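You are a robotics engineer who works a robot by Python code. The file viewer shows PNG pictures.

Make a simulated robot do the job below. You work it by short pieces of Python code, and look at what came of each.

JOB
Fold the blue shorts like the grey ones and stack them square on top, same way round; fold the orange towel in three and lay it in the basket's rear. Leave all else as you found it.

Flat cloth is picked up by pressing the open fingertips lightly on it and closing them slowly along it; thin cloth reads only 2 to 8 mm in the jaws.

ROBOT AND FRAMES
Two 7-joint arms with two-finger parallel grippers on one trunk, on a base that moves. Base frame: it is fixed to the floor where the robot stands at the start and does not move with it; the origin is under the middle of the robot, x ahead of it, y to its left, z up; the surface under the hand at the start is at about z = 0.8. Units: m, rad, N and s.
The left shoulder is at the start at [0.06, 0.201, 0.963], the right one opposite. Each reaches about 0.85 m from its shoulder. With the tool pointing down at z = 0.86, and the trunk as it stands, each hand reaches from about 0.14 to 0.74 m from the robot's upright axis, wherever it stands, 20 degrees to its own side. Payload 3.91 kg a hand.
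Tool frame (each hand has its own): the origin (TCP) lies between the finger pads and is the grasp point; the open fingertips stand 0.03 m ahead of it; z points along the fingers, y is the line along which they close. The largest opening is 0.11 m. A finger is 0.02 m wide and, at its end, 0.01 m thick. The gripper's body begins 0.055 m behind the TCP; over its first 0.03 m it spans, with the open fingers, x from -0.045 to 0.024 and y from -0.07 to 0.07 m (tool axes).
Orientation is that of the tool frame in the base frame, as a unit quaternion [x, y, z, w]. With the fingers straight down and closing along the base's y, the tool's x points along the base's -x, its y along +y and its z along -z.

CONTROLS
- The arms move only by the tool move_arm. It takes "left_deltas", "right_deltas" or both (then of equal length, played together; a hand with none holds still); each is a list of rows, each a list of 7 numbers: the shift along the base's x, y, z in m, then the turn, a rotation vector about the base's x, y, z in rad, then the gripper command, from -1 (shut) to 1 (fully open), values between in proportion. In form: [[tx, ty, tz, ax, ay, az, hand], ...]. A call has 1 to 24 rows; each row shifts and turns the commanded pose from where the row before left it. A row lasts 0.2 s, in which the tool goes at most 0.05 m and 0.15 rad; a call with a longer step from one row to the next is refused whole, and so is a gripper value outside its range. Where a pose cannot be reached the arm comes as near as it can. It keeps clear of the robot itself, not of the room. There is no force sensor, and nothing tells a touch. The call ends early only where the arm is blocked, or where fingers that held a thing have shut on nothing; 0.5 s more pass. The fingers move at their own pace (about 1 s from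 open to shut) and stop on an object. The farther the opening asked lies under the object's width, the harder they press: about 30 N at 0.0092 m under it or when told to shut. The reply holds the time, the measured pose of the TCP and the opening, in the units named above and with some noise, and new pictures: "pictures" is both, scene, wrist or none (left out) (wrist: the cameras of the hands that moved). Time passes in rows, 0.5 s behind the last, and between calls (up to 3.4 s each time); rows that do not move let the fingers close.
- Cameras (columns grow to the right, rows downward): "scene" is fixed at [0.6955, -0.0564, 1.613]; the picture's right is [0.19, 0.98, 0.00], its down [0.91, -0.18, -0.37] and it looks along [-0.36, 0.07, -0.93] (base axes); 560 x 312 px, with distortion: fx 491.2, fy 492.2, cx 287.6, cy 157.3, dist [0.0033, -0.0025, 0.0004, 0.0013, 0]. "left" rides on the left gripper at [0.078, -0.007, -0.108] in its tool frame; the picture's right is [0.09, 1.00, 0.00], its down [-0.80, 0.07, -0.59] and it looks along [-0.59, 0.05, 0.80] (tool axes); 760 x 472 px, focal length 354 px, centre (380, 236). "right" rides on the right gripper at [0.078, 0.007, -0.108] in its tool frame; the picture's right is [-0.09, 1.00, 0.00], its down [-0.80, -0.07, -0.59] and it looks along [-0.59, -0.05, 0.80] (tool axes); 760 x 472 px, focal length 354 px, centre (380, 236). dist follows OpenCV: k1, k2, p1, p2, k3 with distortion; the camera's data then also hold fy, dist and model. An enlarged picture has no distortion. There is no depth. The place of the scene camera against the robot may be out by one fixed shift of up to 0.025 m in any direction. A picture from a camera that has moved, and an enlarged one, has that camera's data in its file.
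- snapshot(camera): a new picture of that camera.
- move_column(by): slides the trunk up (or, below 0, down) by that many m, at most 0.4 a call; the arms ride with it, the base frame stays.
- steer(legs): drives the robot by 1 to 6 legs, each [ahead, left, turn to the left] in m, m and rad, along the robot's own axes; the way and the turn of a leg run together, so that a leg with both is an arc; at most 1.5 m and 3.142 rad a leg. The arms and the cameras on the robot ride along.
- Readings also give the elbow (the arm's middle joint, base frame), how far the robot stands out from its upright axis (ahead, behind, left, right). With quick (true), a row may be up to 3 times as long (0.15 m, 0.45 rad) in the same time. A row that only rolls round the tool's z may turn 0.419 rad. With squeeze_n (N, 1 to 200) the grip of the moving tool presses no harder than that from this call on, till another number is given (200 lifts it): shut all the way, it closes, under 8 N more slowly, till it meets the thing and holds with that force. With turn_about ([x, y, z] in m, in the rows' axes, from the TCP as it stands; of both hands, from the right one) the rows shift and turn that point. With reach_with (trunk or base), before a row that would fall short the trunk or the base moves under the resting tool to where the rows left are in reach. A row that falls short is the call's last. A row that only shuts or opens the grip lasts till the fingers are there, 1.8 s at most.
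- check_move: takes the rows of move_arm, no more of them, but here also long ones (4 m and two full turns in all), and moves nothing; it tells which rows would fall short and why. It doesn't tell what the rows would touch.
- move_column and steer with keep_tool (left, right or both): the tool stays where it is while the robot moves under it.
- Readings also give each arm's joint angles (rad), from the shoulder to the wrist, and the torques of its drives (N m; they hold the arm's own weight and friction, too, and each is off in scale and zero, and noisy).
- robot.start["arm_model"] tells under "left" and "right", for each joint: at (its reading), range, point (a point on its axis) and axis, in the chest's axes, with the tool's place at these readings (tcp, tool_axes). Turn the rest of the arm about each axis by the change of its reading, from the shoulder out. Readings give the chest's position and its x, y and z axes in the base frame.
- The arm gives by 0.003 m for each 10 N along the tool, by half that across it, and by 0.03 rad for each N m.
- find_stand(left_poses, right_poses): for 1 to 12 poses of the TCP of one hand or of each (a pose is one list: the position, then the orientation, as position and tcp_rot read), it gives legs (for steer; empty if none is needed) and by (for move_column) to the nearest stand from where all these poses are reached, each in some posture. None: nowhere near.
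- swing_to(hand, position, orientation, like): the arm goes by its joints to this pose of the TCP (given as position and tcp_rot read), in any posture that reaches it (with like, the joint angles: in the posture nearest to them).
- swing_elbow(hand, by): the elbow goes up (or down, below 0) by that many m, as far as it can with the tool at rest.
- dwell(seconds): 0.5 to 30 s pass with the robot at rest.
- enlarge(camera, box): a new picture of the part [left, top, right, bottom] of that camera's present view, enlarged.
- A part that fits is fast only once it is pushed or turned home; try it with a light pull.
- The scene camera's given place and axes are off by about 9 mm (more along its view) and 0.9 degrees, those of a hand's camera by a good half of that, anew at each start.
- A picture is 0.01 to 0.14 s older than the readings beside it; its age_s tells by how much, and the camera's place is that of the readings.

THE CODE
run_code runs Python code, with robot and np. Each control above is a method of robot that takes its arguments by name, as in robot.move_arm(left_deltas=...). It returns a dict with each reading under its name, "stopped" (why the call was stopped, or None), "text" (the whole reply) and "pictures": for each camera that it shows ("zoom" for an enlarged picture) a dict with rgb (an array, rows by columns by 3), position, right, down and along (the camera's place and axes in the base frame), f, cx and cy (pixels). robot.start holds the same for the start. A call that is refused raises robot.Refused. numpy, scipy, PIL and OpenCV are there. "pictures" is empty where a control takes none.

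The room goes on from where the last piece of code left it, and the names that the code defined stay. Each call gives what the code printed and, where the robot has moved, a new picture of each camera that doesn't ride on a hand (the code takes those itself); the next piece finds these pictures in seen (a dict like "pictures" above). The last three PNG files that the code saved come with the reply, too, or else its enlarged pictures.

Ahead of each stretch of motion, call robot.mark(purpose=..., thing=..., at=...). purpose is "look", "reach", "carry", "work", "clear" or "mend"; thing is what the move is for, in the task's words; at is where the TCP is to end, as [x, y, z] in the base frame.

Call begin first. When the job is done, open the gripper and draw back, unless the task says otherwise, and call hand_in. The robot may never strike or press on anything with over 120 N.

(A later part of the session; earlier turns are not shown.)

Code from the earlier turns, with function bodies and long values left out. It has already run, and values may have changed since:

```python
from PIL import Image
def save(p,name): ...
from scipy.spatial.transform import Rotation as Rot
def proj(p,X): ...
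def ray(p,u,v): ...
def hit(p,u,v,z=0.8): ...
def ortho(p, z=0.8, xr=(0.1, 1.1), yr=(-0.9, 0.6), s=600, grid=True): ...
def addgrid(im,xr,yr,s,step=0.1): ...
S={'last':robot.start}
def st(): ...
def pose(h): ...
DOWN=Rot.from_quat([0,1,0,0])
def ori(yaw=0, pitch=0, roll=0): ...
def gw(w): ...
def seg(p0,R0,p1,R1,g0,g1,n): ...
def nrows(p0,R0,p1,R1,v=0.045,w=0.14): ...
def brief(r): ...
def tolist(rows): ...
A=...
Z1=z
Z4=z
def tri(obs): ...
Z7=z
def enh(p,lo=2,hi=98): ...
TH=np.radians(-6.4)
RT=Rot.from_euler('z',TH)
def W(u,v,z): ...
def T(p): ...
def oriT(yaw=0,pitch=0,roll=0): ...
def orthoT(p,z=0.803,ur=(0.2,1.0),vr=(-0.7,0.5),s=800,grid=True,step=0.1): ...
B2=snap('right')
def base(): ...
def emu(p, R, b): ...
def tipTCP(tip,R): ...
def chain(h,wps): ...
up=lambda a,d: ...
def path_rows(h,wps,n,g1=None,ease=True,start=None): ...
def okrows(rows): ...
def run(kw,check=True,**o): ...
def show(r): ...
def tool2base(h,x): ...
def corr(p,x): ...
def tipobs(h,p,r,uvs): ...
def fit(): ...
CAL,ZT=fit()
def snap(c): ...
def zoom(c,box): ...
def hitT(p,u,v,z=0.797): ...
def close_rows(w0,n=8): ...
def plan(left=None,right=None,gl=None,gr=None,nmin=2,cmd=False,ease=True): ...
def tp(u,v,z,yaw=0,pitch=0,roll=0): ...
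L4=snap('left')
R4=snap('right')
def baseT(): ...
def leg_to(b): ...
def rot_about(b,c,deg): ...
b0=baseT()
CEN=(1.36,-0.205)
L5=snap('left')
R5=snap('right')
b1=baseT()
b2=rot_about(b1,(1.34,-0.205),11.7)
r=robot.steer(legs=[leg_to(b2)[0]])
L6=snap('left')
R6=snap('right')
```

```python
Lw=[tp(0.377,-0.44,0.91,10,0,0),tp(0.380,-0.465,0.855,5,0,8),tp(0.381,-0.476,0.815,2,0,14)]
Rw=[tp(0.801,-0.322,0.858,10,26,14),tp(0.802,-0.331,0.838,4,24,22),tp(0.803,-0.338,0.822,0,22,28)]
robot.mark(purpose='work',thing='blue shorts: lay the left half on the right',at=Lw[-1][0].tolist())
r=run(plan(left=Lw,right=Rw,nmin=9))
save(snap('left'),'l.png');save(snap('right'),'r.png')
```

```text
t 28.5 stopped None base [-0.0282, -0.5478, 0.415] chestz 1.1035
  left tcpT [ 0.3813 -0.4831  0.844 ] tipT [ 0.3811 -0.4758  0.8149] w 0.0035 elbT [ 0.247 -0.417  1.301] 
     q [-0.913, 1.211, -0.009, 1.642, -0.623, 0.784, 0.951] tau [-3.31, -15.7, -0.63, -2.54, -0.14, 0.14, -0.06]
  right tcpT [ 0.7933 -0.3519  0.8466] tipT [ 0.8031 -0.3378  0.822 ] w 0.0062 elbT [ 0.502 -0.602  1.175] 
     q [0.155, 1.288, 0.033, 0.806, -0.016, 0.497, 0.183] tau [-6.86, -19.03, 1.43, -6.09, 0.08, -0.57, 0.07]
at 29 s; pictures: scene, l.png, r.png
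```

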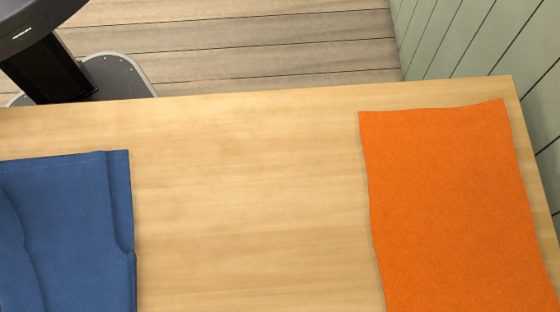

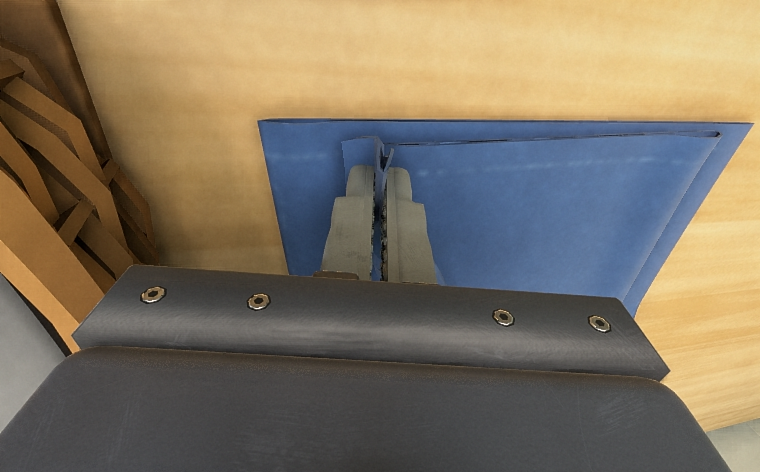

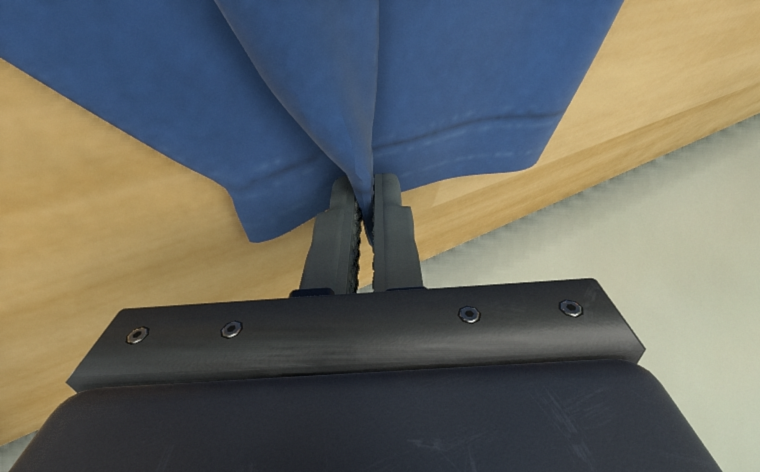

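```python
def steps(h,wps,start=None):
    """one row per waypoint ((p,R),opening)"""
    p,R=start if start else pose(h);rows=[]
    for (p1,R1),w in wps:
        rows.append([*(p1-p),*(R1*R.inv()).as_rotvec(),gw(w)]);p,R=p1,R1
    return tolist(rows)
Ls=[(tp(0.381,-0.476,0.816,2,0,14),0.02),(tp(0.381,-0.479,0.818,2,0,12),0.04),(tp(0.381,-0.487,0.820,2,0,9),0.04),(tp(0.381,-0.497,0.821,2,0,6),0.04),(tp(0.381,-0.508,0.823,2,0,3),0.04),(tp(0.381,-0.519,0.828,2,0,0),0.04),(tp(0.381,-0.527,0.842,2,0,0),0.04),(tp(0.381,-0.529,0.87,2,0,0),0.04),(tp(0.381,-0.52,0.905,2,0,0),0.04),(tp(0.385,-0.50,0.93,2,0,0),0.04)]
Rs=[(tp(0.803,-0.338,0.824,0,22,27),0.02),(tp(0.803,-0.341,0.828,0,22,24),0.045),(tp(0.803,-0.350,0.830,0,22,21),0.045),(tp(0.803,-0.362,0.831,0,22,18),0.045),(tp(0.803,-0.376,0.832,0,22,15),0.045),(tp(0.803,-0.392,0.836,0,22,12),0.045),(tp(0.803,-0.408,0.848,0,22,10),0.045),(tp(0.795,-0.425,0.87,0,20,8),0.045),(tp(0.78,-0.445,0.90,0,16,6),0.045),(tp(0.76,-0.46,0.925,0,12,4),0.045)]
robot.mark(purpose='clear',thing='blue shorts: let the folded edge unroll',at=Ls[-1][0][0].tolist())
kw=dict(left_deltas=steps('left',Ls),right_deltas=steps('right',Rs));print([okrows(v) for v in kw.values()])
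r=run(kw)
save(snap('left'),'l.png');save(snap('right'),'r.png')
```

```text
[np.True_, np.True_]
t 31.0 stopped None base [-0.0283, -0.5478, 0.415] chestz 1.1036
  left tcpT [ 0.3846 -0.5003  0.9601] tipT [ 0.3844 -0.5004  0.9301] w 0.0398 elbT [ 0.202 -0.334  1.36 ] 
     q [-0.747, 0.915, 0.209, 1.686, -0.49, 0.901, 0.782] tau [-4.2, -13.45, 1.03, -4.03, -0.05, -0.07, 0.01]
  right tcpT [ 0.7537 -0.4618  0.9544] tipT [ 0.7599 -0.4596  0.9251] w 0.0452 elbT [ 0.453 -0.598  1.288] 
     q [-0.054, 0.972, -0.319, 1.016, -0.124, 0.909, 0.454] tau [-5.89, -17.2, -0.22, -6.5, -0.09, -0.19, -0.04]
at 31 s; pictures: scene, l.png, r.png
```

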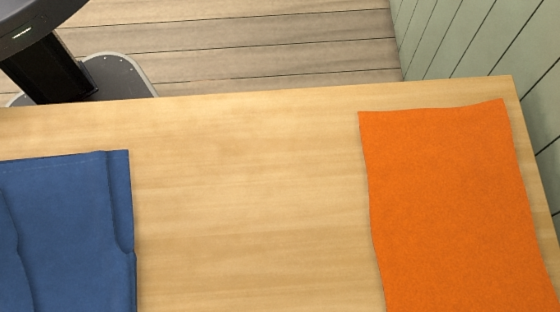

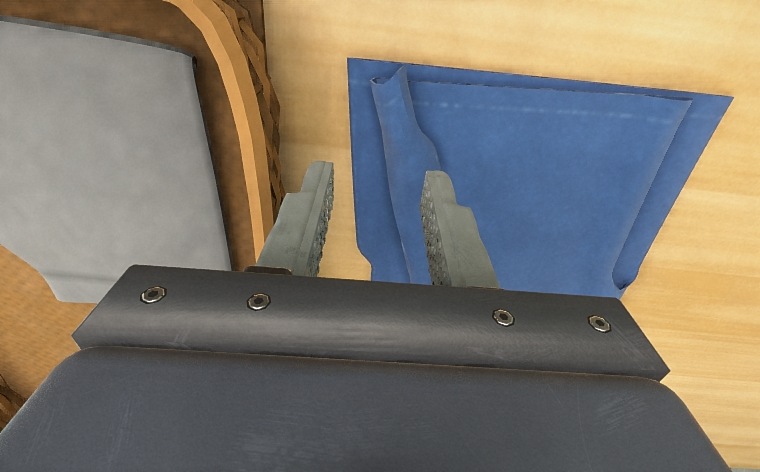

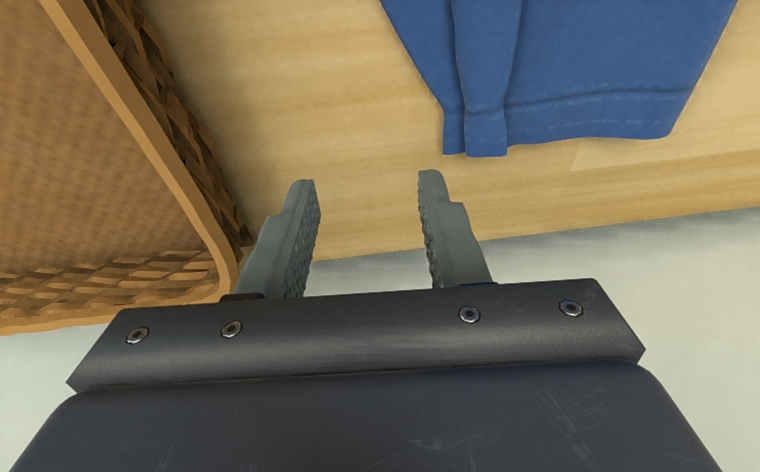

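```python
L7=snap('left');R7=snap('right');S7=snap('scene')
ur=(0.3,0.9);vr=(-0.6,-0.15)
a=orthoT(L7,0.803,ur,vr,1100,step=0.05);b=orthoT(R7,0.803,ur,vr,1100,step=0.05);c=orthoT(S7,0.803,ur,vr,1100,step=0.05)
Image.fromarray(np.hstack([a,b,c])).save('o1.png')
save(zoom('left',[320,40,500,152]),'z1.png');save(zoom('right',[360,0,640,174]),'z2.png')
```

```text
at 31 s; pictures: o1.png, z1.png, z2.png
```

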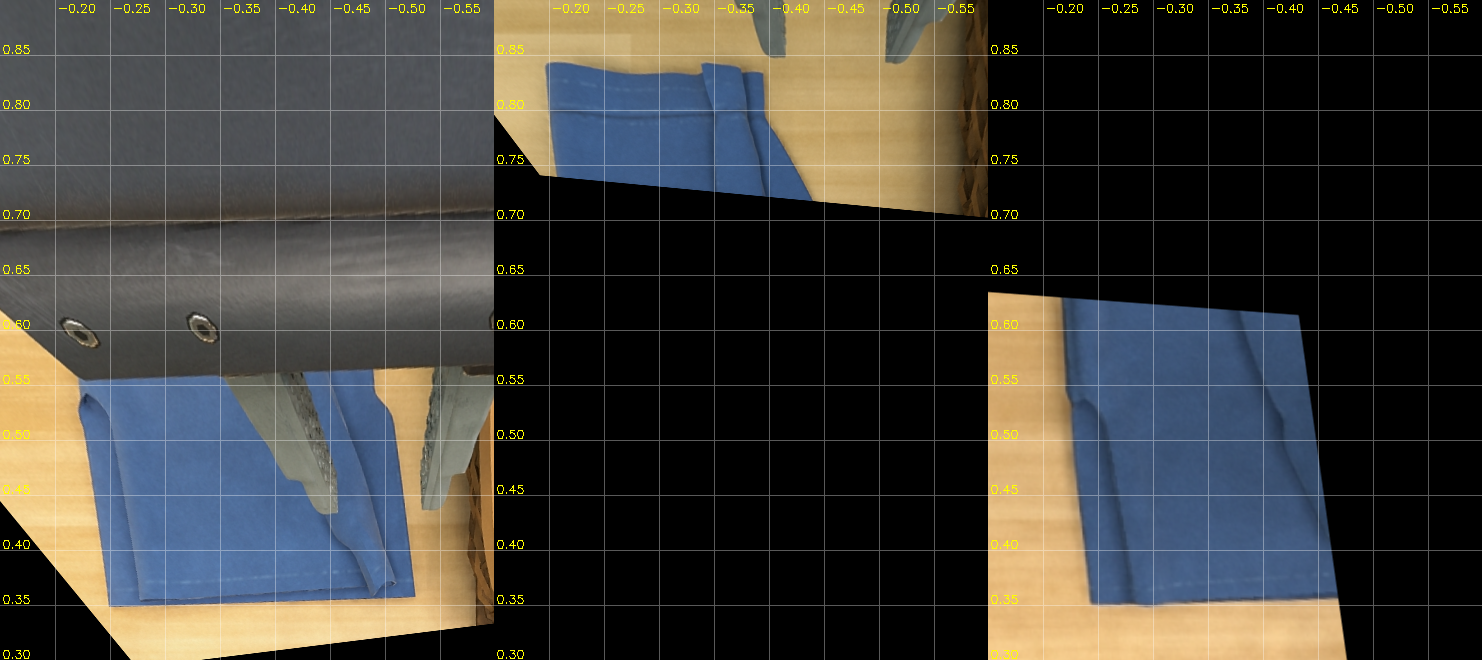

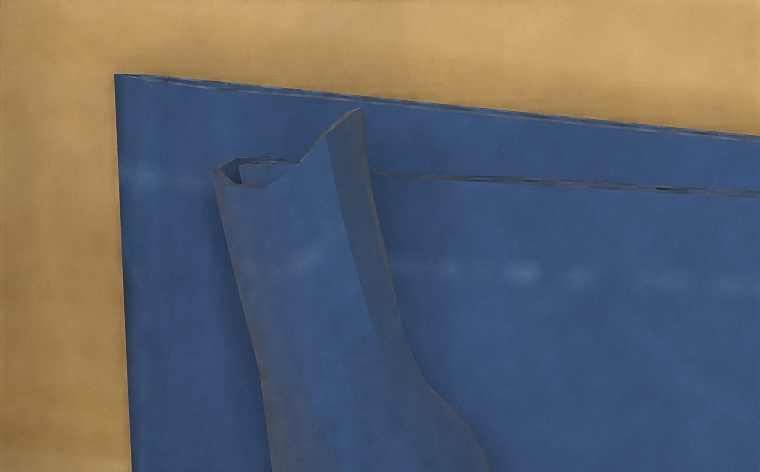

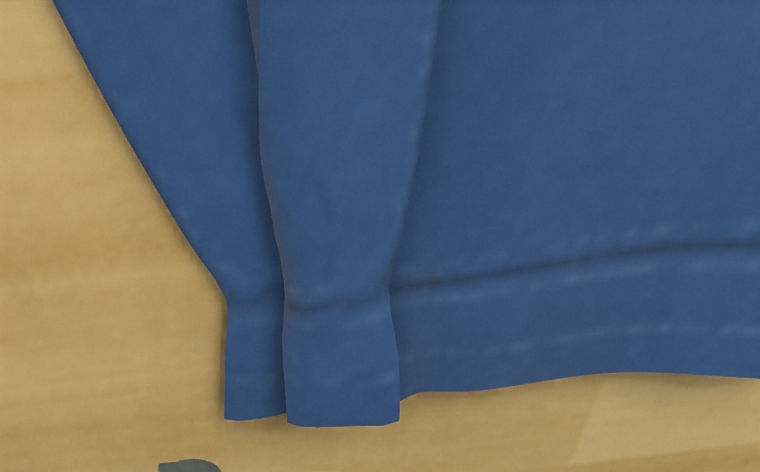

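```python
def tq(u,v,z,yaw=0,pitch=0,roll=0):
    """lean given in table axes (pitch: fingers to +u, roll: fingers to +v), yaw about the tool's own axis"""
    R=RT*Rot.from_euler('y',-pitch,degrees=True)*Rot.from_euler('x',roll,degrees=True)*Rot.from_euler('z',yaw,degrees=True)*DOWN
    return (tipTCP(W(u,v,z),R),R)
Lw=[tq(0.45,-0.43,0.89,-55),tq(0.47,-0.40,0.835,-73)]
Rw=[tq(0.73,-0.37,0.89,-60,4,16),tq(0.715,-0.325,0.838,-80,3,20)]
robot.mark(purpose='mend',thing='blue shorts: turned-back edge',at=Lw[-1][0].tolist())
r=run(plan(left=Lw,right=Rw,gl=1,gr=1))
if r:
    L8=snap('left');R8=snap('right');save(L8,'l.png');save(R8,'r.png')
```

```text
t 34.0 stopped None base [-0.0282, -0.5478, 0.415] chestz 1.1037
  left tcpT [ 0.4695 -0.3997  0.8648] tipT [ 0.4696 -0.3999  0.8348] w 0.1096 elbT [ 0.267 -0.244  1.255] 
     q [-0.337, 1.199, 0.389, 1.447, -0.864, 0.934, -0.613] tau [-5.76, -16.86, 2.38, -3.02, -0.02, -0.16, 0.03]
  right tcpT [ 0.713  -0.3346  0.8659] tipT [ 0.7144 -0.3245  0.8377] w 0.11 elbT [ 0.465 -0.539  1.214] 
     q [-0.099, 1.253, -0.365, 0.845, 0.356, 0.876, 1.691] tau [-6.18, -19.14, 0.11, -6.17, 0.11, -0.15, -0.05]
at 34 s; pictures: scene, l.png, r.png
```

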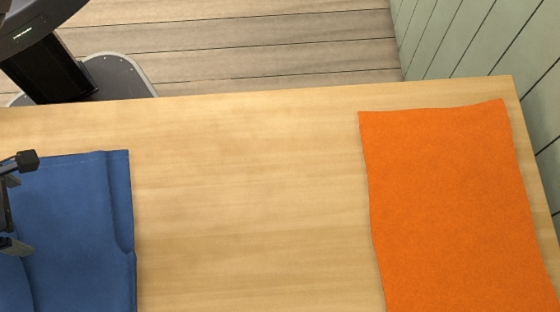

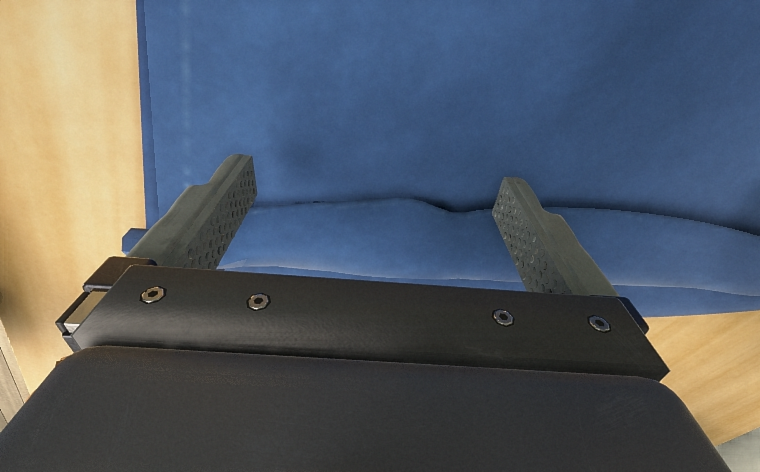

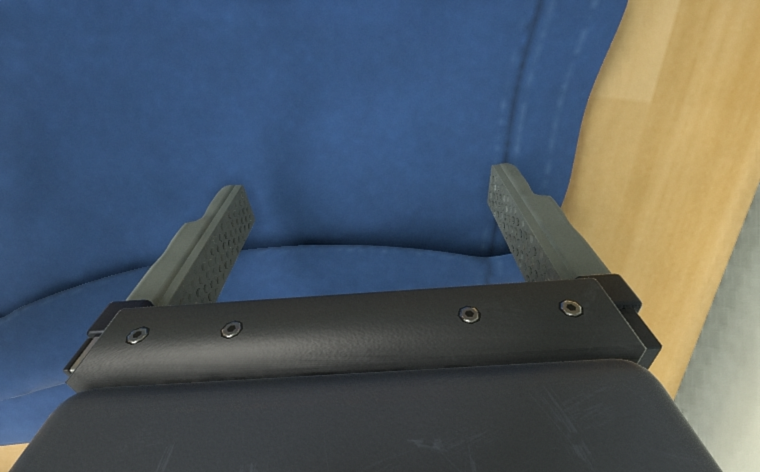

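```python
print([hitT(L8,u,v,0.808).tolist() for u,v in[(255,207),(400,199),(460,211),(560,208),(700,219)]])
print([hitT(R8,u,v,0.808).tolist() for u,v in[(140,268),(250,248),(350,245),(490,256)]])
for h in('left','right'):
    print(h,[T(tool2base(h,[x,y,0.03])).round(4).tolist() for y in(-.06,.06) for x in(-.01,.01)])
print('waist seam',tri([(R8,497,225),(R7,512,104)]))
print('notch',tri([(L8,455,211),(S7,17,240)]))
```

```text
[[0.4159, -0.4512, 0.808], [0.4884, -0.416, 0.808], [0.5225, -0.4105, 0.808], [0.5726, -0.3878, 0.808], [0.6503, -0.364, 0.808]]
[[0.5979, -0.3782, 0.808], [0.6555, -0.3637, 0.808], [0.7096, -0.3591, 0.808], [0.7916, -0.3614, 0.808]]
left [[0.4151, -0.4269, 0.8348], [0.4093, -0.4078, 0.8347], [0.5299, -0.3919, 0.8349], [0.524, -0.3728, 0.8348]]
right [[0.6574, -0.3436, 0.8282], [0.6536, -0.3251, 0.8346], [0.7751, -0.3239, 0.8408], [0.7713, -0.3054, 0.8472]]
waist seam (array([ 0.7512, -0.43  ,  0.804 ]), [[0.3, 0.1], [0.1, -0.3]])
notch (array([ 0.4612, -0.4553,  0.8318]), [[-1.2, 3.2], [1.5, 0.0]])
at 34 s; pictures: none, as the robot has not moved
```

```python
Ls=[];Rs=[]
for v,z in[(-0.401,0.822),(-0.403,0.811),(-0.407,0.8065)]: Ls.append((tp(0.47,v,z,-73),0.11))
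for v,z in[(-0.327,0.826),(-0.329,0.815),(-0.333,0.810)]: Rs.append((tp(0.715,v,z,-80,-20),0.11))
n=9
for i in range(1,n+1):
    s=i/n
    Ls.append((tp(0.47+0.005*s,-0.407-0.123*s,0.8065,-73-8*s),0.11))
    pit=-20+14*s
    Rs.append((tp(0.715+0.005*s,-0.333-0.135*s,0.8065+0.01*abs(np.sin(np.radians(pit))),-80+6*s,pit),0.11))
Ls+=[(tp(0.475,-0.535,0.818,-81),0.11),(tp(0.475,-0.533,0.845,-83),0.11),(tp(0.475,-0.52,0.88,-85),0.11),(tp(0.48,-0.50,0.905,-87),0.11)]
Rs+=[(tp(0.72,-0.475,0.819,-74,-6),0.11),(tp(0.72,-0.478,0.845,-78,-6),0.11),(tp(0.715,-0.478,0.88,-82,-6),0.11),(tp(0.71,-0.478,0.905,-86,-6),0.11)]
robot.mark(purpose='mend',thing='blue shorts: brush the turned-back edge flat',at=Ls[11][0][0].tolist())
kw=dict(left_deltas=steps('left',Ls),right_deltas=steps('right',Rs));print([okrows(v) for v in kw.values()])
r=run(kw)
if r:
    L9=snap('left');R9=snap('right');save(L9,'l.png');save(R9,'r.png')
```

```text
[np.True_, np.True_]
t 37.7 stopped None base [-0.0283, -0.5478, 0.414] chestz 1.1032
  left tcpT [ 0.4803 -0.4997  0.9353] tipT [ 0.4803 -0.4996  0.9053] w 0.1096 elbT [ 0.273 -0.302  1.269] 
     q [-0.525, 1.213, 0.513, 1.288, -0.813, 1.15, -0.742] tau [-5.3, -16.76, 2.48, -3.99, -0.04, -0.04, 0.03]
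  right tcpT [ 0.7108 -0.4822  0.9353] tipT [ 0.7107 -0.4791  0.9055] w 0.11 elbT [ 0.445 -0.582  1.289] 
     q [-0.113, 0.99, -0.541, 1.08, 0.23, 1.052, 1.726] tau [-5.64, -16.16, -1.16, -6.25, -0.08, 0.06, 0.03]
at 38 s; pictures: scene, l.png, r.png
```

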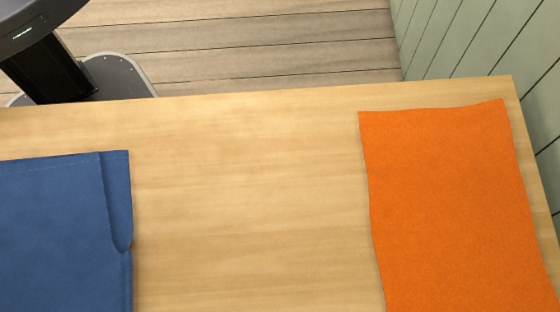

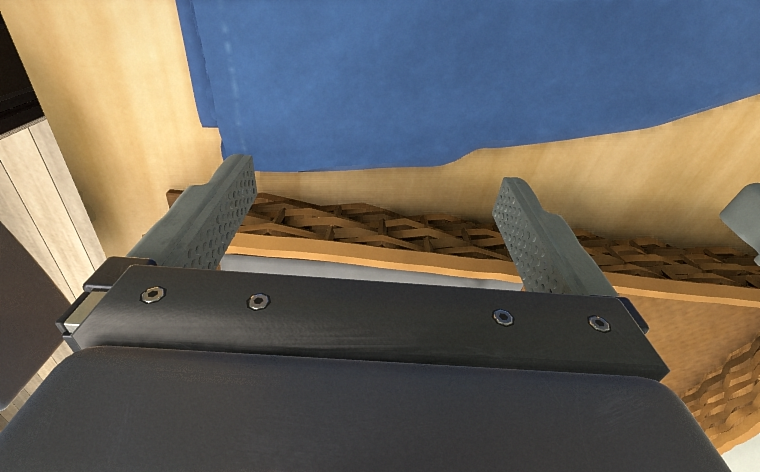

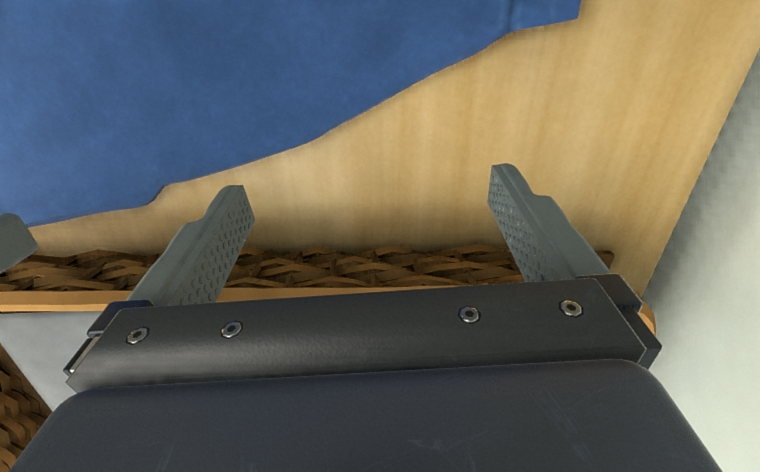

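```python
S9=snap('scene')
ur=(0.3,0.9);vr=(-0.62,-0.17)
Image.fromarray(np.hstack([orthoT(p,0.803,ur,vr,1100,step=0.05) for p in(L9,R9,S9)])).save('o1.png')
save(zoom('scene',[0,130,290,312]),'z1.png')
print('lower hemRo',hitT(L9,202,126,0.799),'top edge',[hitT(L9,u,v,0.802).tolist() for u,v in[(221,160),(260,172),(440,165),(475,149),(660,125)]])
print([hitT(R9,u,v,0.803).tolist() for u,v in[(578,17),(510,33),(315,141),(165,186)]])
print('inner hems',hitT(S9,128,150,0.799),hitT(S9,99,152,0.802),'fold',hitT(S9,132,255,0.803),hitT(S9,133,310,0.803))
```

```text
lower hemRo [ 0.3572 -0.5266  0.799 ] top edge [[0.3685, -0.5497, 0.802], [0.3965, -0.5555, 0.802], [0.5298, -0.5304, 0.802], [0.5518, -0.5145, 0.802], [0.6729, -0.4794, 0.802]]
[[0.8381, -0.41, 0.803], [0.7985, -0.4181, 0.803], [0.6723, -0.483, 0.803], [0.5564, -0.5156, 0.803]]
inner hems [ 0.3515 -0.2435  0.799 ] [ 0.3528 -0.2938  0.802 ] fold [ 0.5406 -0.2273  0.803 ] [ 0.6274 -0.2221  0.803 ]
at 38 s; pictures: o1.png, z1.png
```

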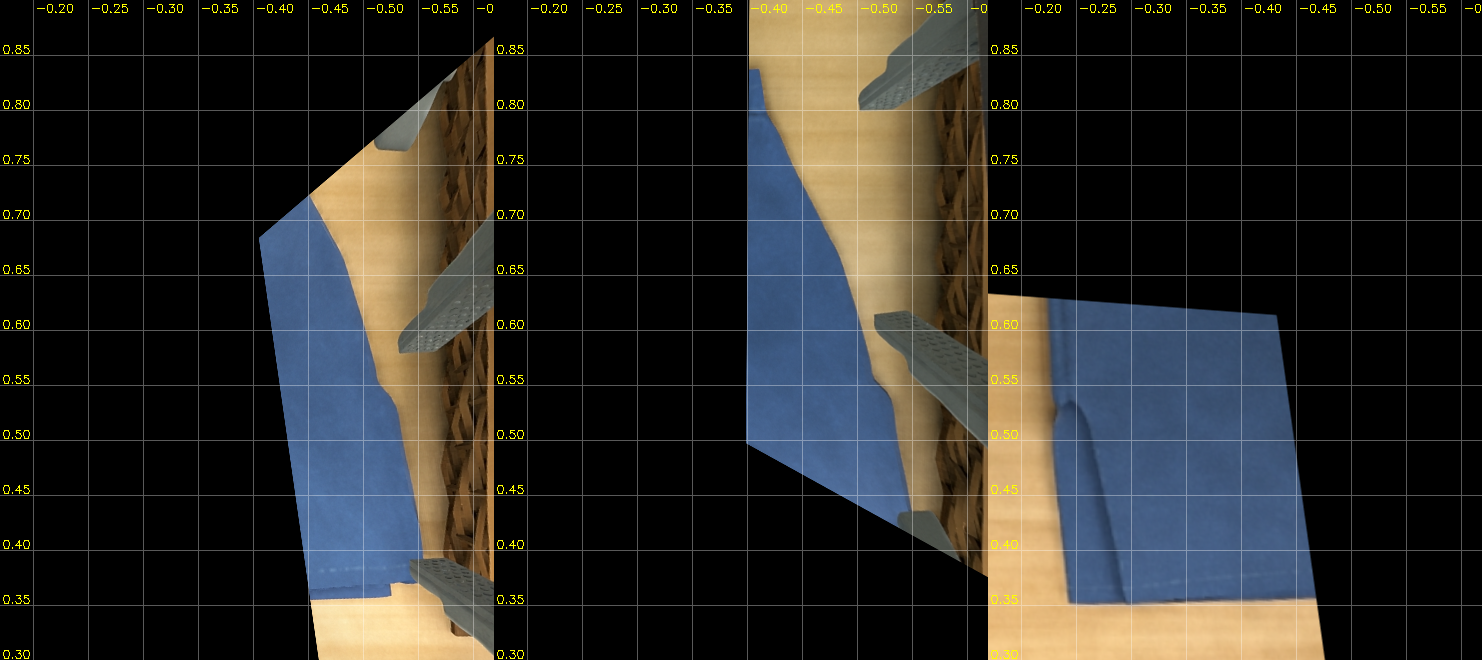

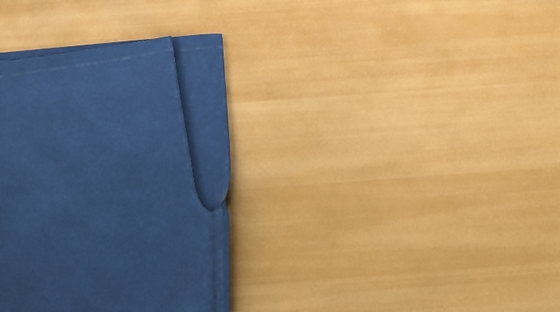

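```python
def hold(rows,n,before=False,g=None):
    z=[[0,0,0,0,0,0,(rows[-1][6] if g is None else g)]]*n
    return z+rows if before else rows+z
gL=tp(0.557,-0.272,0.801,-87.5);gR=tp(0.566,-0.464,0.801,-87.5)
lr=path_rows('left',[tp(0.535,-0.32,0.885,-87.5),tp(0.556,-0.274,0.85,-87.5),tp(0.557,-0.272,0.825,-87.5)],9,gw(0.07),ease=False)
rr=path_rows('right',[tp(0.62,-0.472,0.89,-87.5,-2),tp(0.57,-0.465,0.85,-87.5),tp(0.566,-0.464,0.825,-87.5)],6,gw(0.07),ease=False)
rr=hold(rr,3,True,1.0)
dn=[[0,0,-0.012,0,0,0,gw(0.07)],[0,0,-0.008,0,0,0,gw(0.07)],[0,0,-0.004,0,0,0,gw(0.07)]]
kw=dict(left_deltas=tolist(lr+dn),right_deltas=tolist(rr+dn));print([okrows(v) for v in kw.values()])
robot.mark(purpose='reach',thing='blue shorts: cross-fold line',at=gL[0].tolist())
r=run(kw)
if r:
    CMD={'left':gL,'right':gR}
    L10=snap('left');R10=snap('right');save(L10,'l.png');save(R10,'r.png')
```

```text
[np.True_, np.True_]
t 40.4 stopped None base [-0.0282, -0.5478, 0.415] chestz 1.104
  left tcpT [ 0.5572 -0.2718  0.8341] tipT [ 0.5574 -0.2719  0.8041] w 0.0698 elbT [ 0.28  -0.203  1.173] 
     q [-0.147, 1.405, 0.449, 0.937, -0.89, 1.122, -1.279] tau [-5.71, -14.8, 0.72, -2.13, -0.13, -0.29, -0.07]
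  right tcpT [ 0.5656 -0.4634  0.8342] tipT [ 0.5654 -0.4632  0.8042] w 0.0698 elbT [ 0.404 -0.528  1.301] 
     q [-0.346, 1.031, -0.559, 1.627, 0.237, 0.581, 1.888] tau [-3.87, -10.31, -0.41, -2.29, 0.05, 0.04, -0.01]
at 40 s; pictures: scene, l.png, r.png
```

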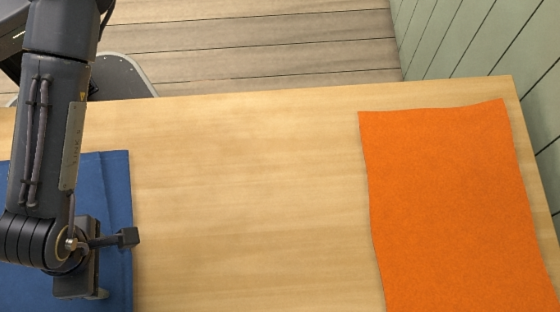

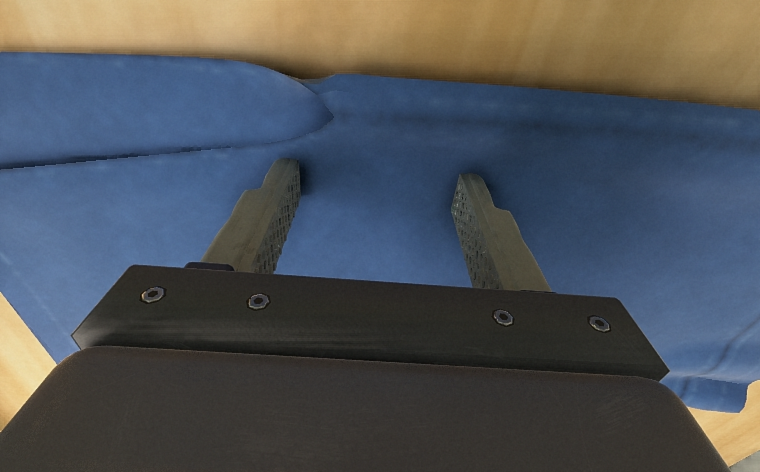

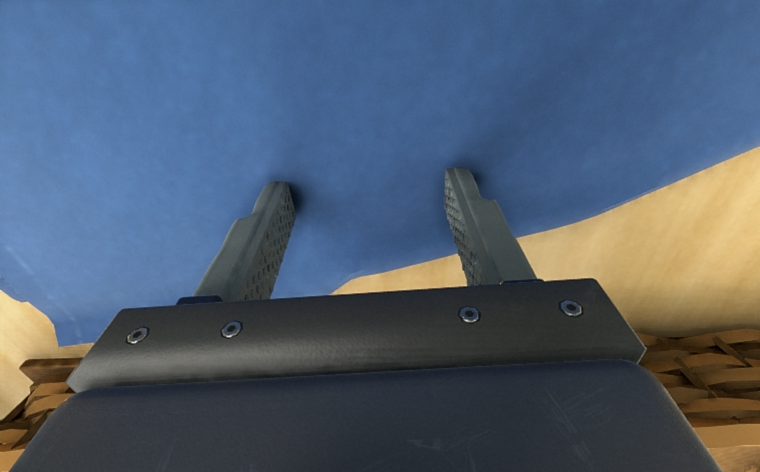

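```python
robot.mark(purpose='reach',thing='blue shorts: pinch the cross-fold crease',at=pose('left')[0].tolist())
r=run(dict(left_deltas=close_rows(0.07),right_deltas=close_rows(0.07)),check=False)
L11=snap('left');R11=snap('right');save(L11,'l.png');save(R11,'r.png');save(zoom('left',[230,20,530,206]),'z.png')
```

```text
t 44.3 stopped None base [-0.0283, -0.5478, 0.415] chestz 1.1036
  left tcpT [ 0.5584 -0.2723  0.8356] tipT [ 0.5586 -0.2726  0.8056] w 0.0097 elbT [ 0.281 -0.204  1.172] 
     q [-0.148, 1.407, 0.45, 0.923, -0.885, 1.129, -1.29] tau [-3.69, -13.51, -0.2, -1.7, -0.45, -0.17, -0.03]
  right tcpT [ 0.5662 -0.4621  0.8369] tipT [ 0.5663 -0.4618  0.8069] w 0.0105 elbT [ 0.403 -0.527  1.302] 
     q [-0.353, 1.03, -0.564, 1.625, 0.236, 0.585, 1.89] tau [-2.52, -8.3, -0.98, -0.35, -0.24, 0.34, 0.01]
at 44 s; pictures: scene, l.png, r.png, z.png
```

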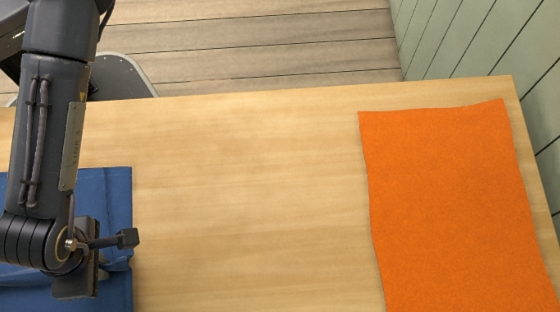

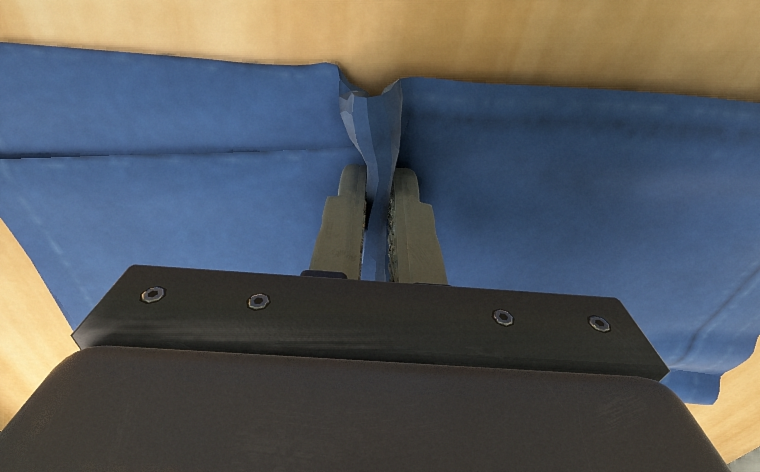

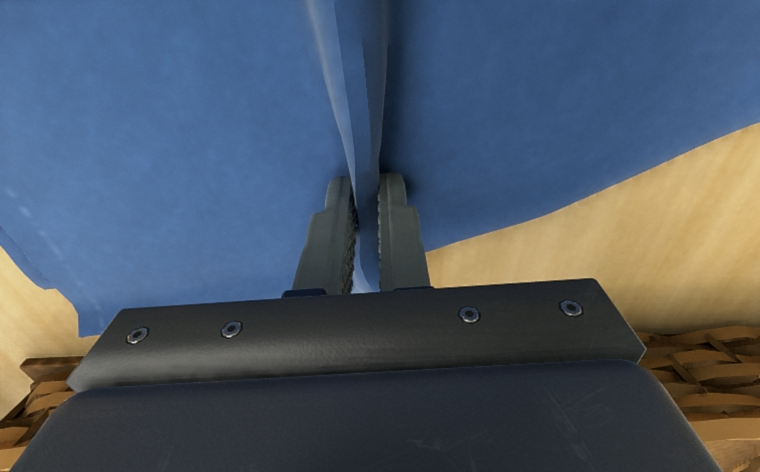

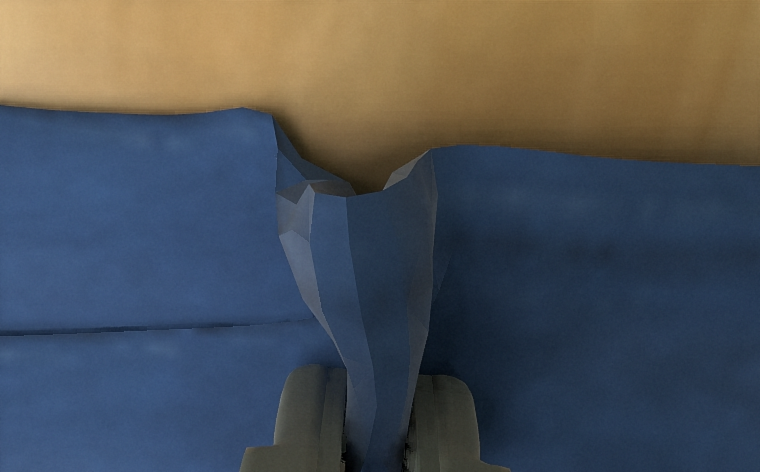

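```python
cr=lambda p:corr(p,CAL['right'])
def triT(o):
    X,e=tri(o);return T(X).round(4),e
print('gNL',triT([(cr(Z4),594,85),(cr(B2),471,103),(L7,193,57)]))
print('gWL',triT([(cr(Z4),581,447),(cr(Z1),696,326),(L6,153,236)]))
print('gNR',hitT(cr(Z4),146,88,0.818),'near bottom',hitT(cr(Z4),300,78,0.803),hitT(cr(Z4),300,84,0.818))
for z in(0.865,0.875,0.885):
    print(z,'front rim B',hitT(cr(Z4),400,2,z),hitT(cr(Z4),400,33,z),'B2',hitT(cr(B2),380,76,z),hitT(cr(B2),380,88,z),'left rim',hitT(L7,263,200,z),hitT(L6,168,200,z),hitT(cr(Z4),690,140,z),hitT(cr(Z1),680,200,z))
Image.fromarray(np.hstack([orthoT(cr(B2),0.815,(0.25,0.95),(-1.1,-0.55),1000,step=0.05),orthoT(cr(B2),0.875,(0.25,0.95),(-1.1,-0.55),1000,step=0.05)])).save('o1.png')
Image.fromarray(np.hstack([orthoT(cr(A),0.805,(0.25,1.0),(-1.1,-0.55),1000,step=0.05),orthoT(cr(A),0.875,(0.25,1.0),(-1.1,-0.55),1000,step=0.05)])).save('o2.png')
```

```text
gNL (array([ 0.3677, -0.6279,  0.8119]), [[0.5, -1.3], [-0.1, 1.2], [-0.3, -1.9]])
gWL (array([ 0.6323, -0.6281,  0.8112]), [[0.1, 0.0], [-1.5, -0.3], [1.0, 0.5]])
gNR [ 0.3577 -0.8964  0.818 ] near bottom [ 0.3599 -0.8014  0.803 ] [ 0.3592 -0.7969  0.818 ]
0.865 front rim B [ 0.3077 -0.723   0.865 ] [ 0.3224 -0.7243  0.865 ] B2 [ 0.3071 -0.7627  0.865 ] [ 0.324  -0.7645  0.865 ] left rim [ 0.4406 -0.5728  0.865 ] [ 0.519  -0.5723  0.865 ] [ 0.3819 -0.5812  0.865 ] [ 0.5227 -0.575   0.865 ]
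0.875 front rim B [ 0.3057 -0.7209  0.875 ] [ 0.3201 -0.7222  0.875 ] B2 [ 0.3056 -0.7604  0.875 ] [ 0.3222 -0.7622  0.875 ] left rim [ 0.4342 -0.5697  0.875 ] [ 0.5097 -0.5655  0.875 ] [ 0.3782 -0.5825  0.875 ] [ 0.5183 -0.571   0.875 ]
0.885 front rim B [ 0.3037 -0.7189  0.885 ] [ 0.3177 -0.7201  0.885 ] B2 [ 0.3042 -0.7582  0.885 ] [ 0.3205 -0.7599  0.885 ] left rim [ 0.4277 -0.5665  0.885 ] [ 0.5003 -0.5588  0.885 ] [ 0.3745 -0.5838  0.885 ] [ 0.5138 -0.5671  0.885 ]
at 44 s; pictures: o1.png, o2.png
```

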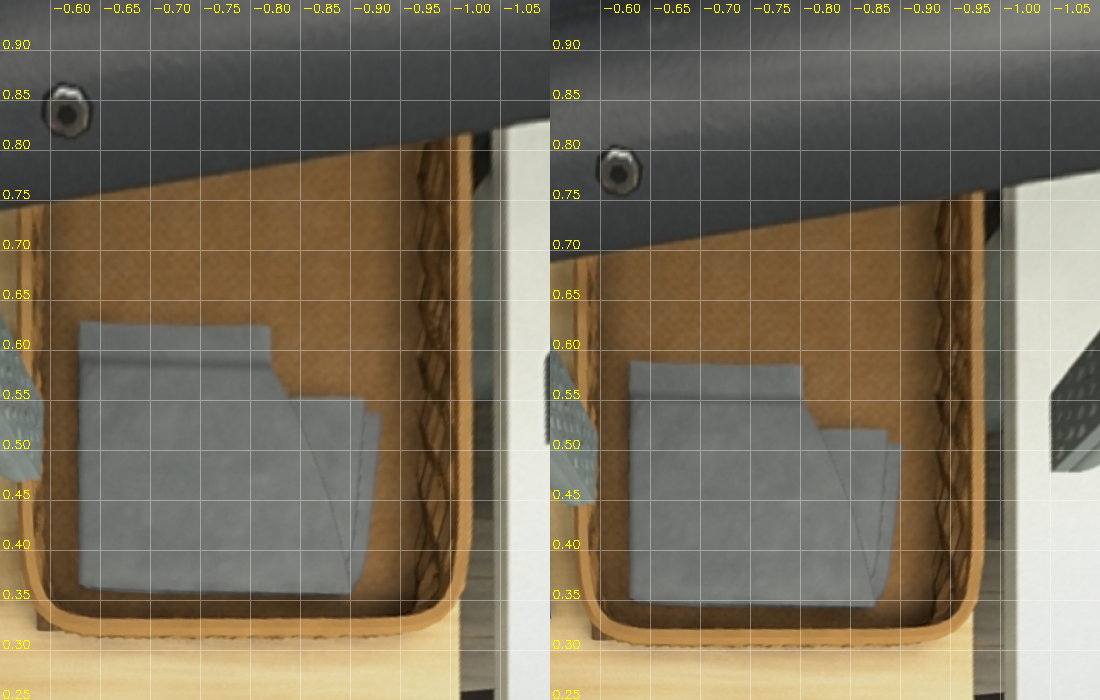

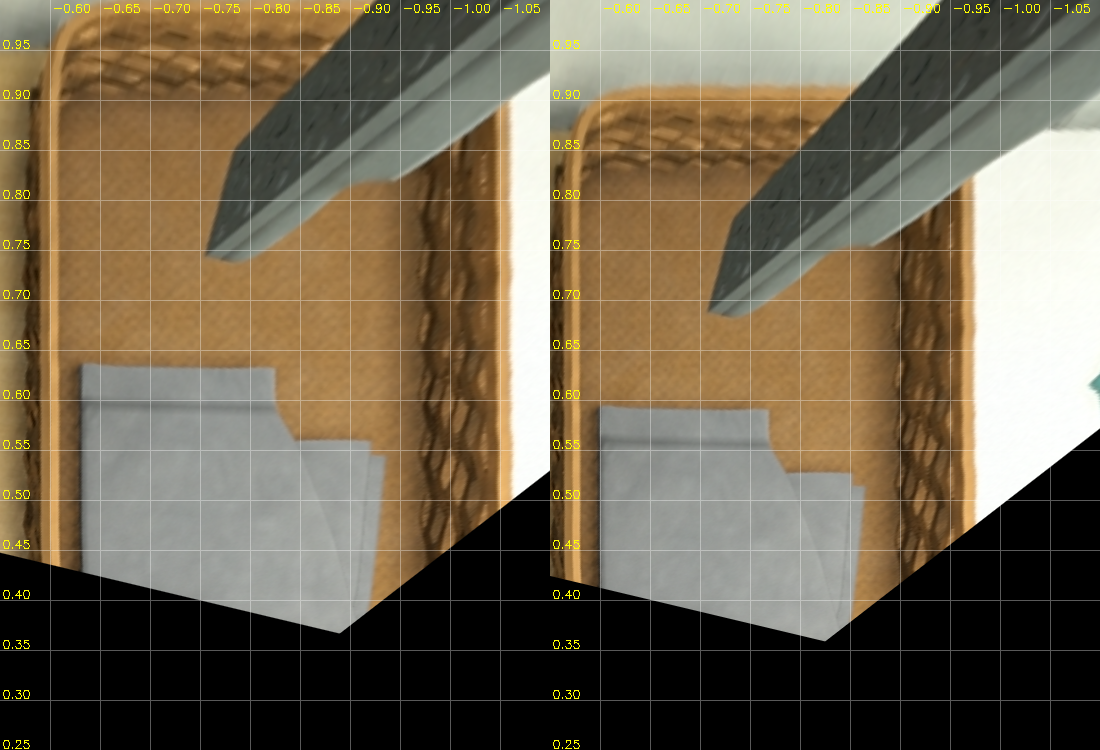

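```python
print('leg foot',hitT(cr(Z7),630,76,0.0))
def pair(uc,vc,z,yaw,pitch,half=0.095,jy=-90):
    out=[]
    for sgn in(1,-1):
        c=np.array([uc,vc,z])+Rot.from_euler('z',yaw,degrees=True).apply([0,sgn*half,0])
        R=RT*Rot.from_euler('z',yaw,degrees=True)*Rot.from_euler('y',-pitch,degrees=True)*Rot.from_euler('z',jy,degrees=True)*DOWN
        out.append((tipTCP(W(*c),R),R))
    return out
def rel2T(x,y,b=None):
    b=baseT() if b is None else b
    d=Rot.from_euler('z',b[2],degrees=True).apply([x,y,0]);return b[0]+d[0],b[1]+d[1]
BF=np.array([0.0,-0.63,0.0]);bh=baseT()[2]
uc,vc=rel2T(0.665,-0.14);print(uc,vc)
wp=[pair(0.5625,-0.367,0.87,2.3,0),pair(0.57,-0.366,0.96,6,6),pair(0.61,-0.357,1.06,16,16),pair(uc,vc,1.135,bh-1.3,25)]
kw=plan(left=[w[0] for w in wp],right=[w[1] for w in wp],nmin=14,cmd=True)
print(robot.check_move(**kw)['text'])
lay=[pair(0.66,-0.77,1.06,-1.3,25),pair(0.55,-0.77,0.94,-1.3,25),pair(0.395,-0.77,0.835,-1.3,25)]
print(robot.check_move(left_deltas=chain('left',[w[0] for w in wp]+[emu(*w[0],BF) for w in lay]),right_deltas=chain('right',[w[1] for w in wp]+[emu(*w[1],BF) for w in lay]))['text'])
```

```text
leg foot [ 0.2772 -0.9609  0.    ]
0.6781874552067093 -0.33428141851850757
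every row is in reach
every row is in reach
at 44 s; pictures: scene
```

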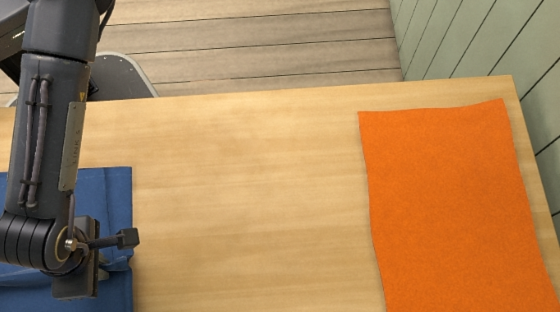

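```python
robot.mark(purpose='work',thing='blue shorts: fold across by lifting at the crease',at=wp[-1][0][0].tolist())
r=run(kw)
L12=snap('left');R12=snap('right');save(L12,'l.png');save(R12,'r.png')
```

```text
t 47.6 stopped None base [-0.0282, -0.5478, 0.415] chestz 1.1038
  left tcpT [ 0.6214 -0.258   1.1615] tipT [ 0.6326 -0.252   1.1343] w 0.0078 elbT [ 0.235 -0.256  1.31 ] 
     q [-0.419, 1.021, 0.412, 0.689, -0.888, 1.344, -0.909] tau [-5.97, -19.31, 0.62, -5.37, -0.58, -0.78, 0.1]
  right tcpT [ 0.7131 -0.423   1.1611] tipT [ 0.724  -0.417   1.1338] w 0.0074 elbT [ 0.355 -0.601  1.381] 
     q [-0.435, 0.682, -0.63, 1.063, 0.061, 1.037, 1.511] tau [-5.28, -13.78, -1.05, -7.42, -0.23, -0.79, 0.0]
at 48 s; pictures: scene, l.png, r.png
```

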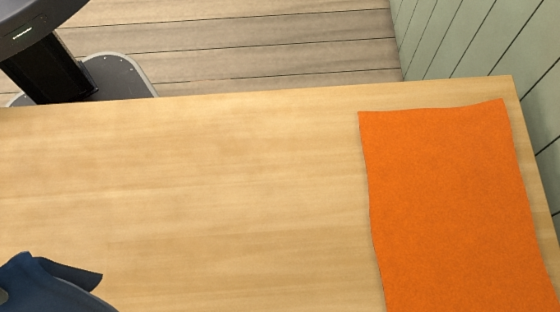

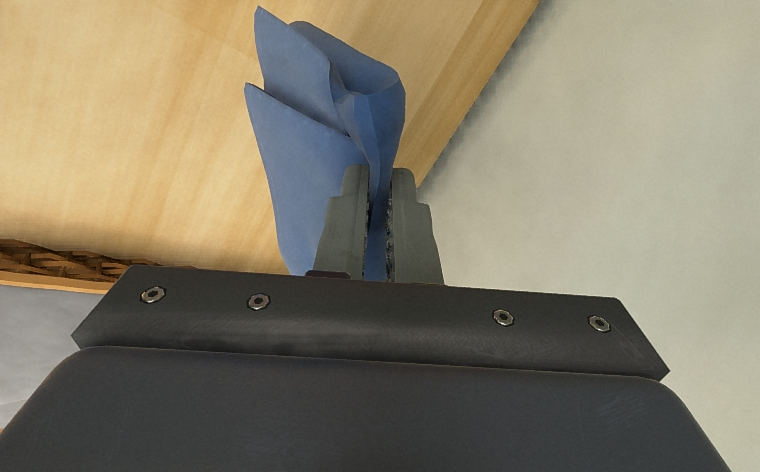

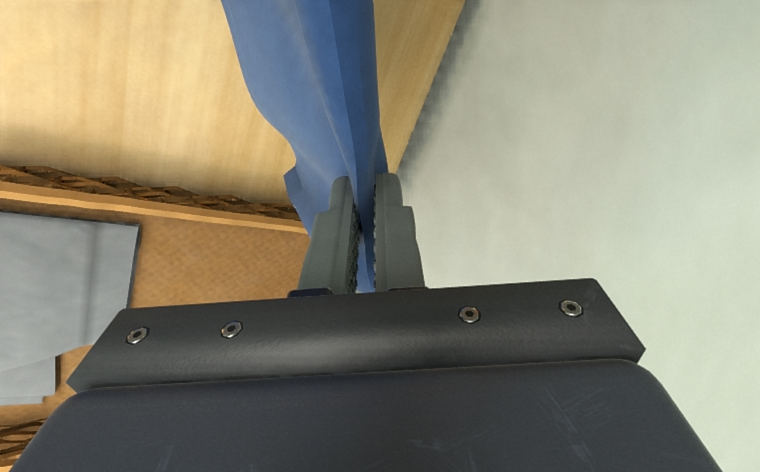

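```python
robot.mark(purpose='carry',thing='blue shorts to the grey ones',at=W(0.652,-0.675,1.16).tolist())
r=robot.steer(legs=[leg_to(BF)[0]]);S['last']=r;show(r);print(baseT())
L13=snap('left');R13=snap('right');save(L13,'l.png');save(R13,'r.png')
```

```text
t 49.8 stopped None base [-0.0703, -0.6314, -0.111] chestz 1.1038
  left tcpT [ 0.6544 -0.6751  1.1614] tipT [ 0.6672 -0.6754  1.1343] w 0.0078 elbT [ 0.321 -0.479  1.31 ] 
     q [-0.419, 1.023, 0.412, 0.688, -0.89, 1.342, -0.908] tau [-6.32, -19.21, 0.9, -4.98, -0.53, -0.67, -0.07]
  right tcpT [ 0.6501 -0.8641  1.1618] tipT [ 0.6626 -0.8643  1.1345] w 0.0074 elbT [ 0.251 -0.838  1.381] 
     q [-0.435, 0.681, -0.63, 1.065, 0.059, 1.037, 1.51] tau [-5.22, -13.44, -0.79, -7.43, -0.08, -0.61, 0.04]
[ 5.19599078e-04 -6.35301330e-01  4.01684740e-02]
at 50 s; pictures: scene, l.png, r.png
```

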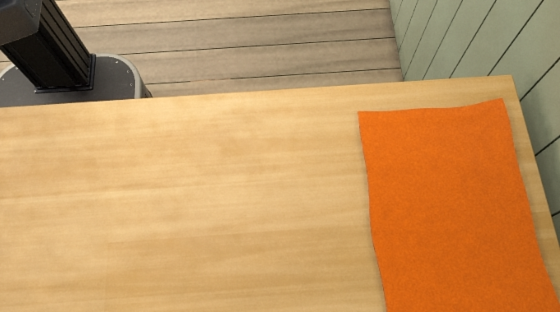

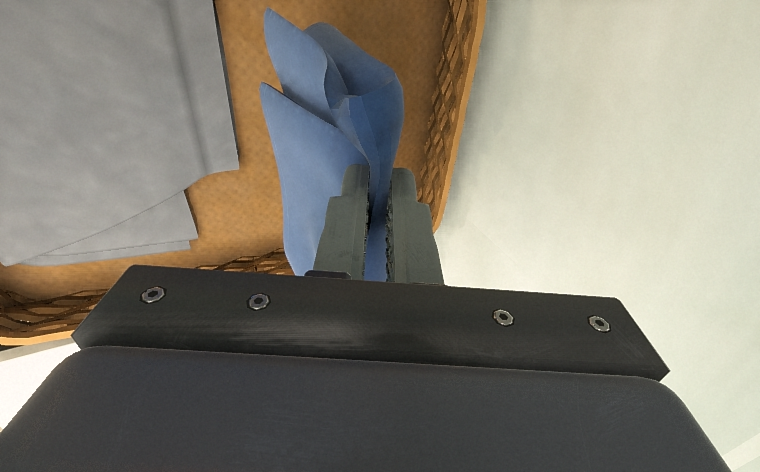

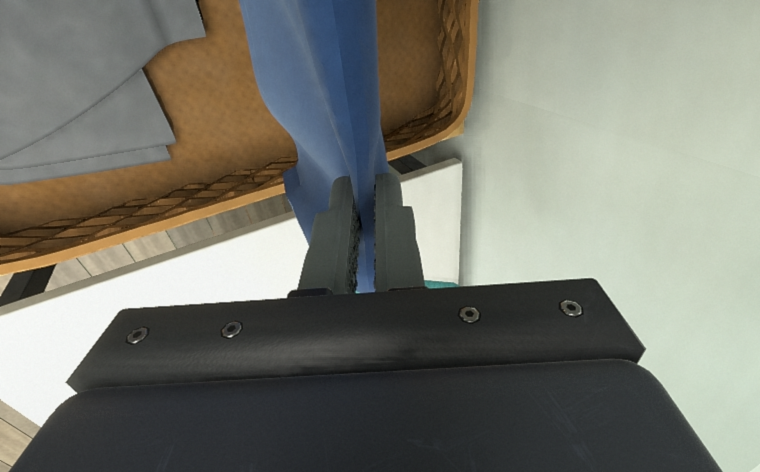

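```python
print('gWR',triT([(L13,239,169),(R13,205,37)]),hitT(L13,239,169,0.812),hitT(R13,205,37,0.812))
print('gH',triT([(L13,197,238),(R13,175,143)]),hitT(L13,197,238,0.808))
print('waist end',[hitT(L13,322,23,z) for z in(0.88,0.9)],'hem ends',hitT(L13,268,9,0.955),hitT(L13,262,82,0.955),'crease end',hitT(L13,345,95,1.155))
print('right hem',hitT(R13,284,173,0.955))
print('rim back',triT([(L13,470,90),(R13,474,60)]))
```

```text
gWR (array([ 0.6278, -0.8213,  0.804 ]), [[0.2, -0.0], [-0.3, 0.1]]) [ 0.6271 -0.8174  0.812 ] [ 0.6278 -0.8207  0.812 ]
gH (array([ 0.556 , -0.9202,  0.7999]), [[0.4, -0.1], [-0.5, 0.2]]) [ 0.5563 -0.9145  0.808 ]
waist end [array([ 0.7218, -0.6444,  0.88  ]), array([ 0.7156, -0.6418,  0.9   ])] hem ends [ 0.6591 -0.6268  0.955 ] [ 0.6486 -0.6755  0.955 ] crease end [ 0.6432 -0.6278  1.155 ]
right hem [ 0.6499 -0.9239  0.955 ]
rim back (array([ 2.8443, -1.4928, -1.5235]), [[-4.6, 2.3], [4.5, -3.4]])
at 50 s; pictures: none, as the robot has not moved
```

```python
VCb=-0.769
lay=[pair(0.635,VCb,1.06,-1.3,25),pair(0.55,VCb,0.972,-1.3,25),pair(0.47,VCb,0.892,-1.3,26),pair(0.42,VCb,0.85,-1.3,27),pair(0.392,VCb,0.836,-1.3,28)]
robot.mark(purpose='carry',thing='blue shorts onto the grey ones',at=lay[-1][0][0].tolist())
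r=run(plan(left=[w[0] for w in lay],right=[w[1] for w in lay],nmin=18))
L14=snap('left');R14=snap('right');save(L14,'l.png');save(R14,'r.png')
```

```text
t 54.0 stopped None base [-0.0702, -0.6313, -0.109] chestz 1.1046
  left tcpT [ 0.3808 -0.673   0.8643] tipT [ 0.3949 -0.6734  0.8378] w 0.0082 elbT [ 0.28  -0.545  1.332] 
     q [-0.7, 1.031, 0.047, 2.065, -1.789, 0.616, 0.812] tau [-3.58, -10.03, 0.37, 0.64, 0.11, -0.57, -0.04]
  right tcpT [ 0.3765 -0.8625  0.8641] tipT [ 0.3908 -0.863   0.8377] w 0.0074 elbT [ 0.279 -0.874  1.357] 
     q [-0.208, 0.733, -0.456, 2.429, -0.014, -0.511, 1.464] tau [-1.81, -8.36, -0.65, 1.19, -0.04, 0.47, 0.07]
at 54 s; pictures: scene, l.png, r.png
```

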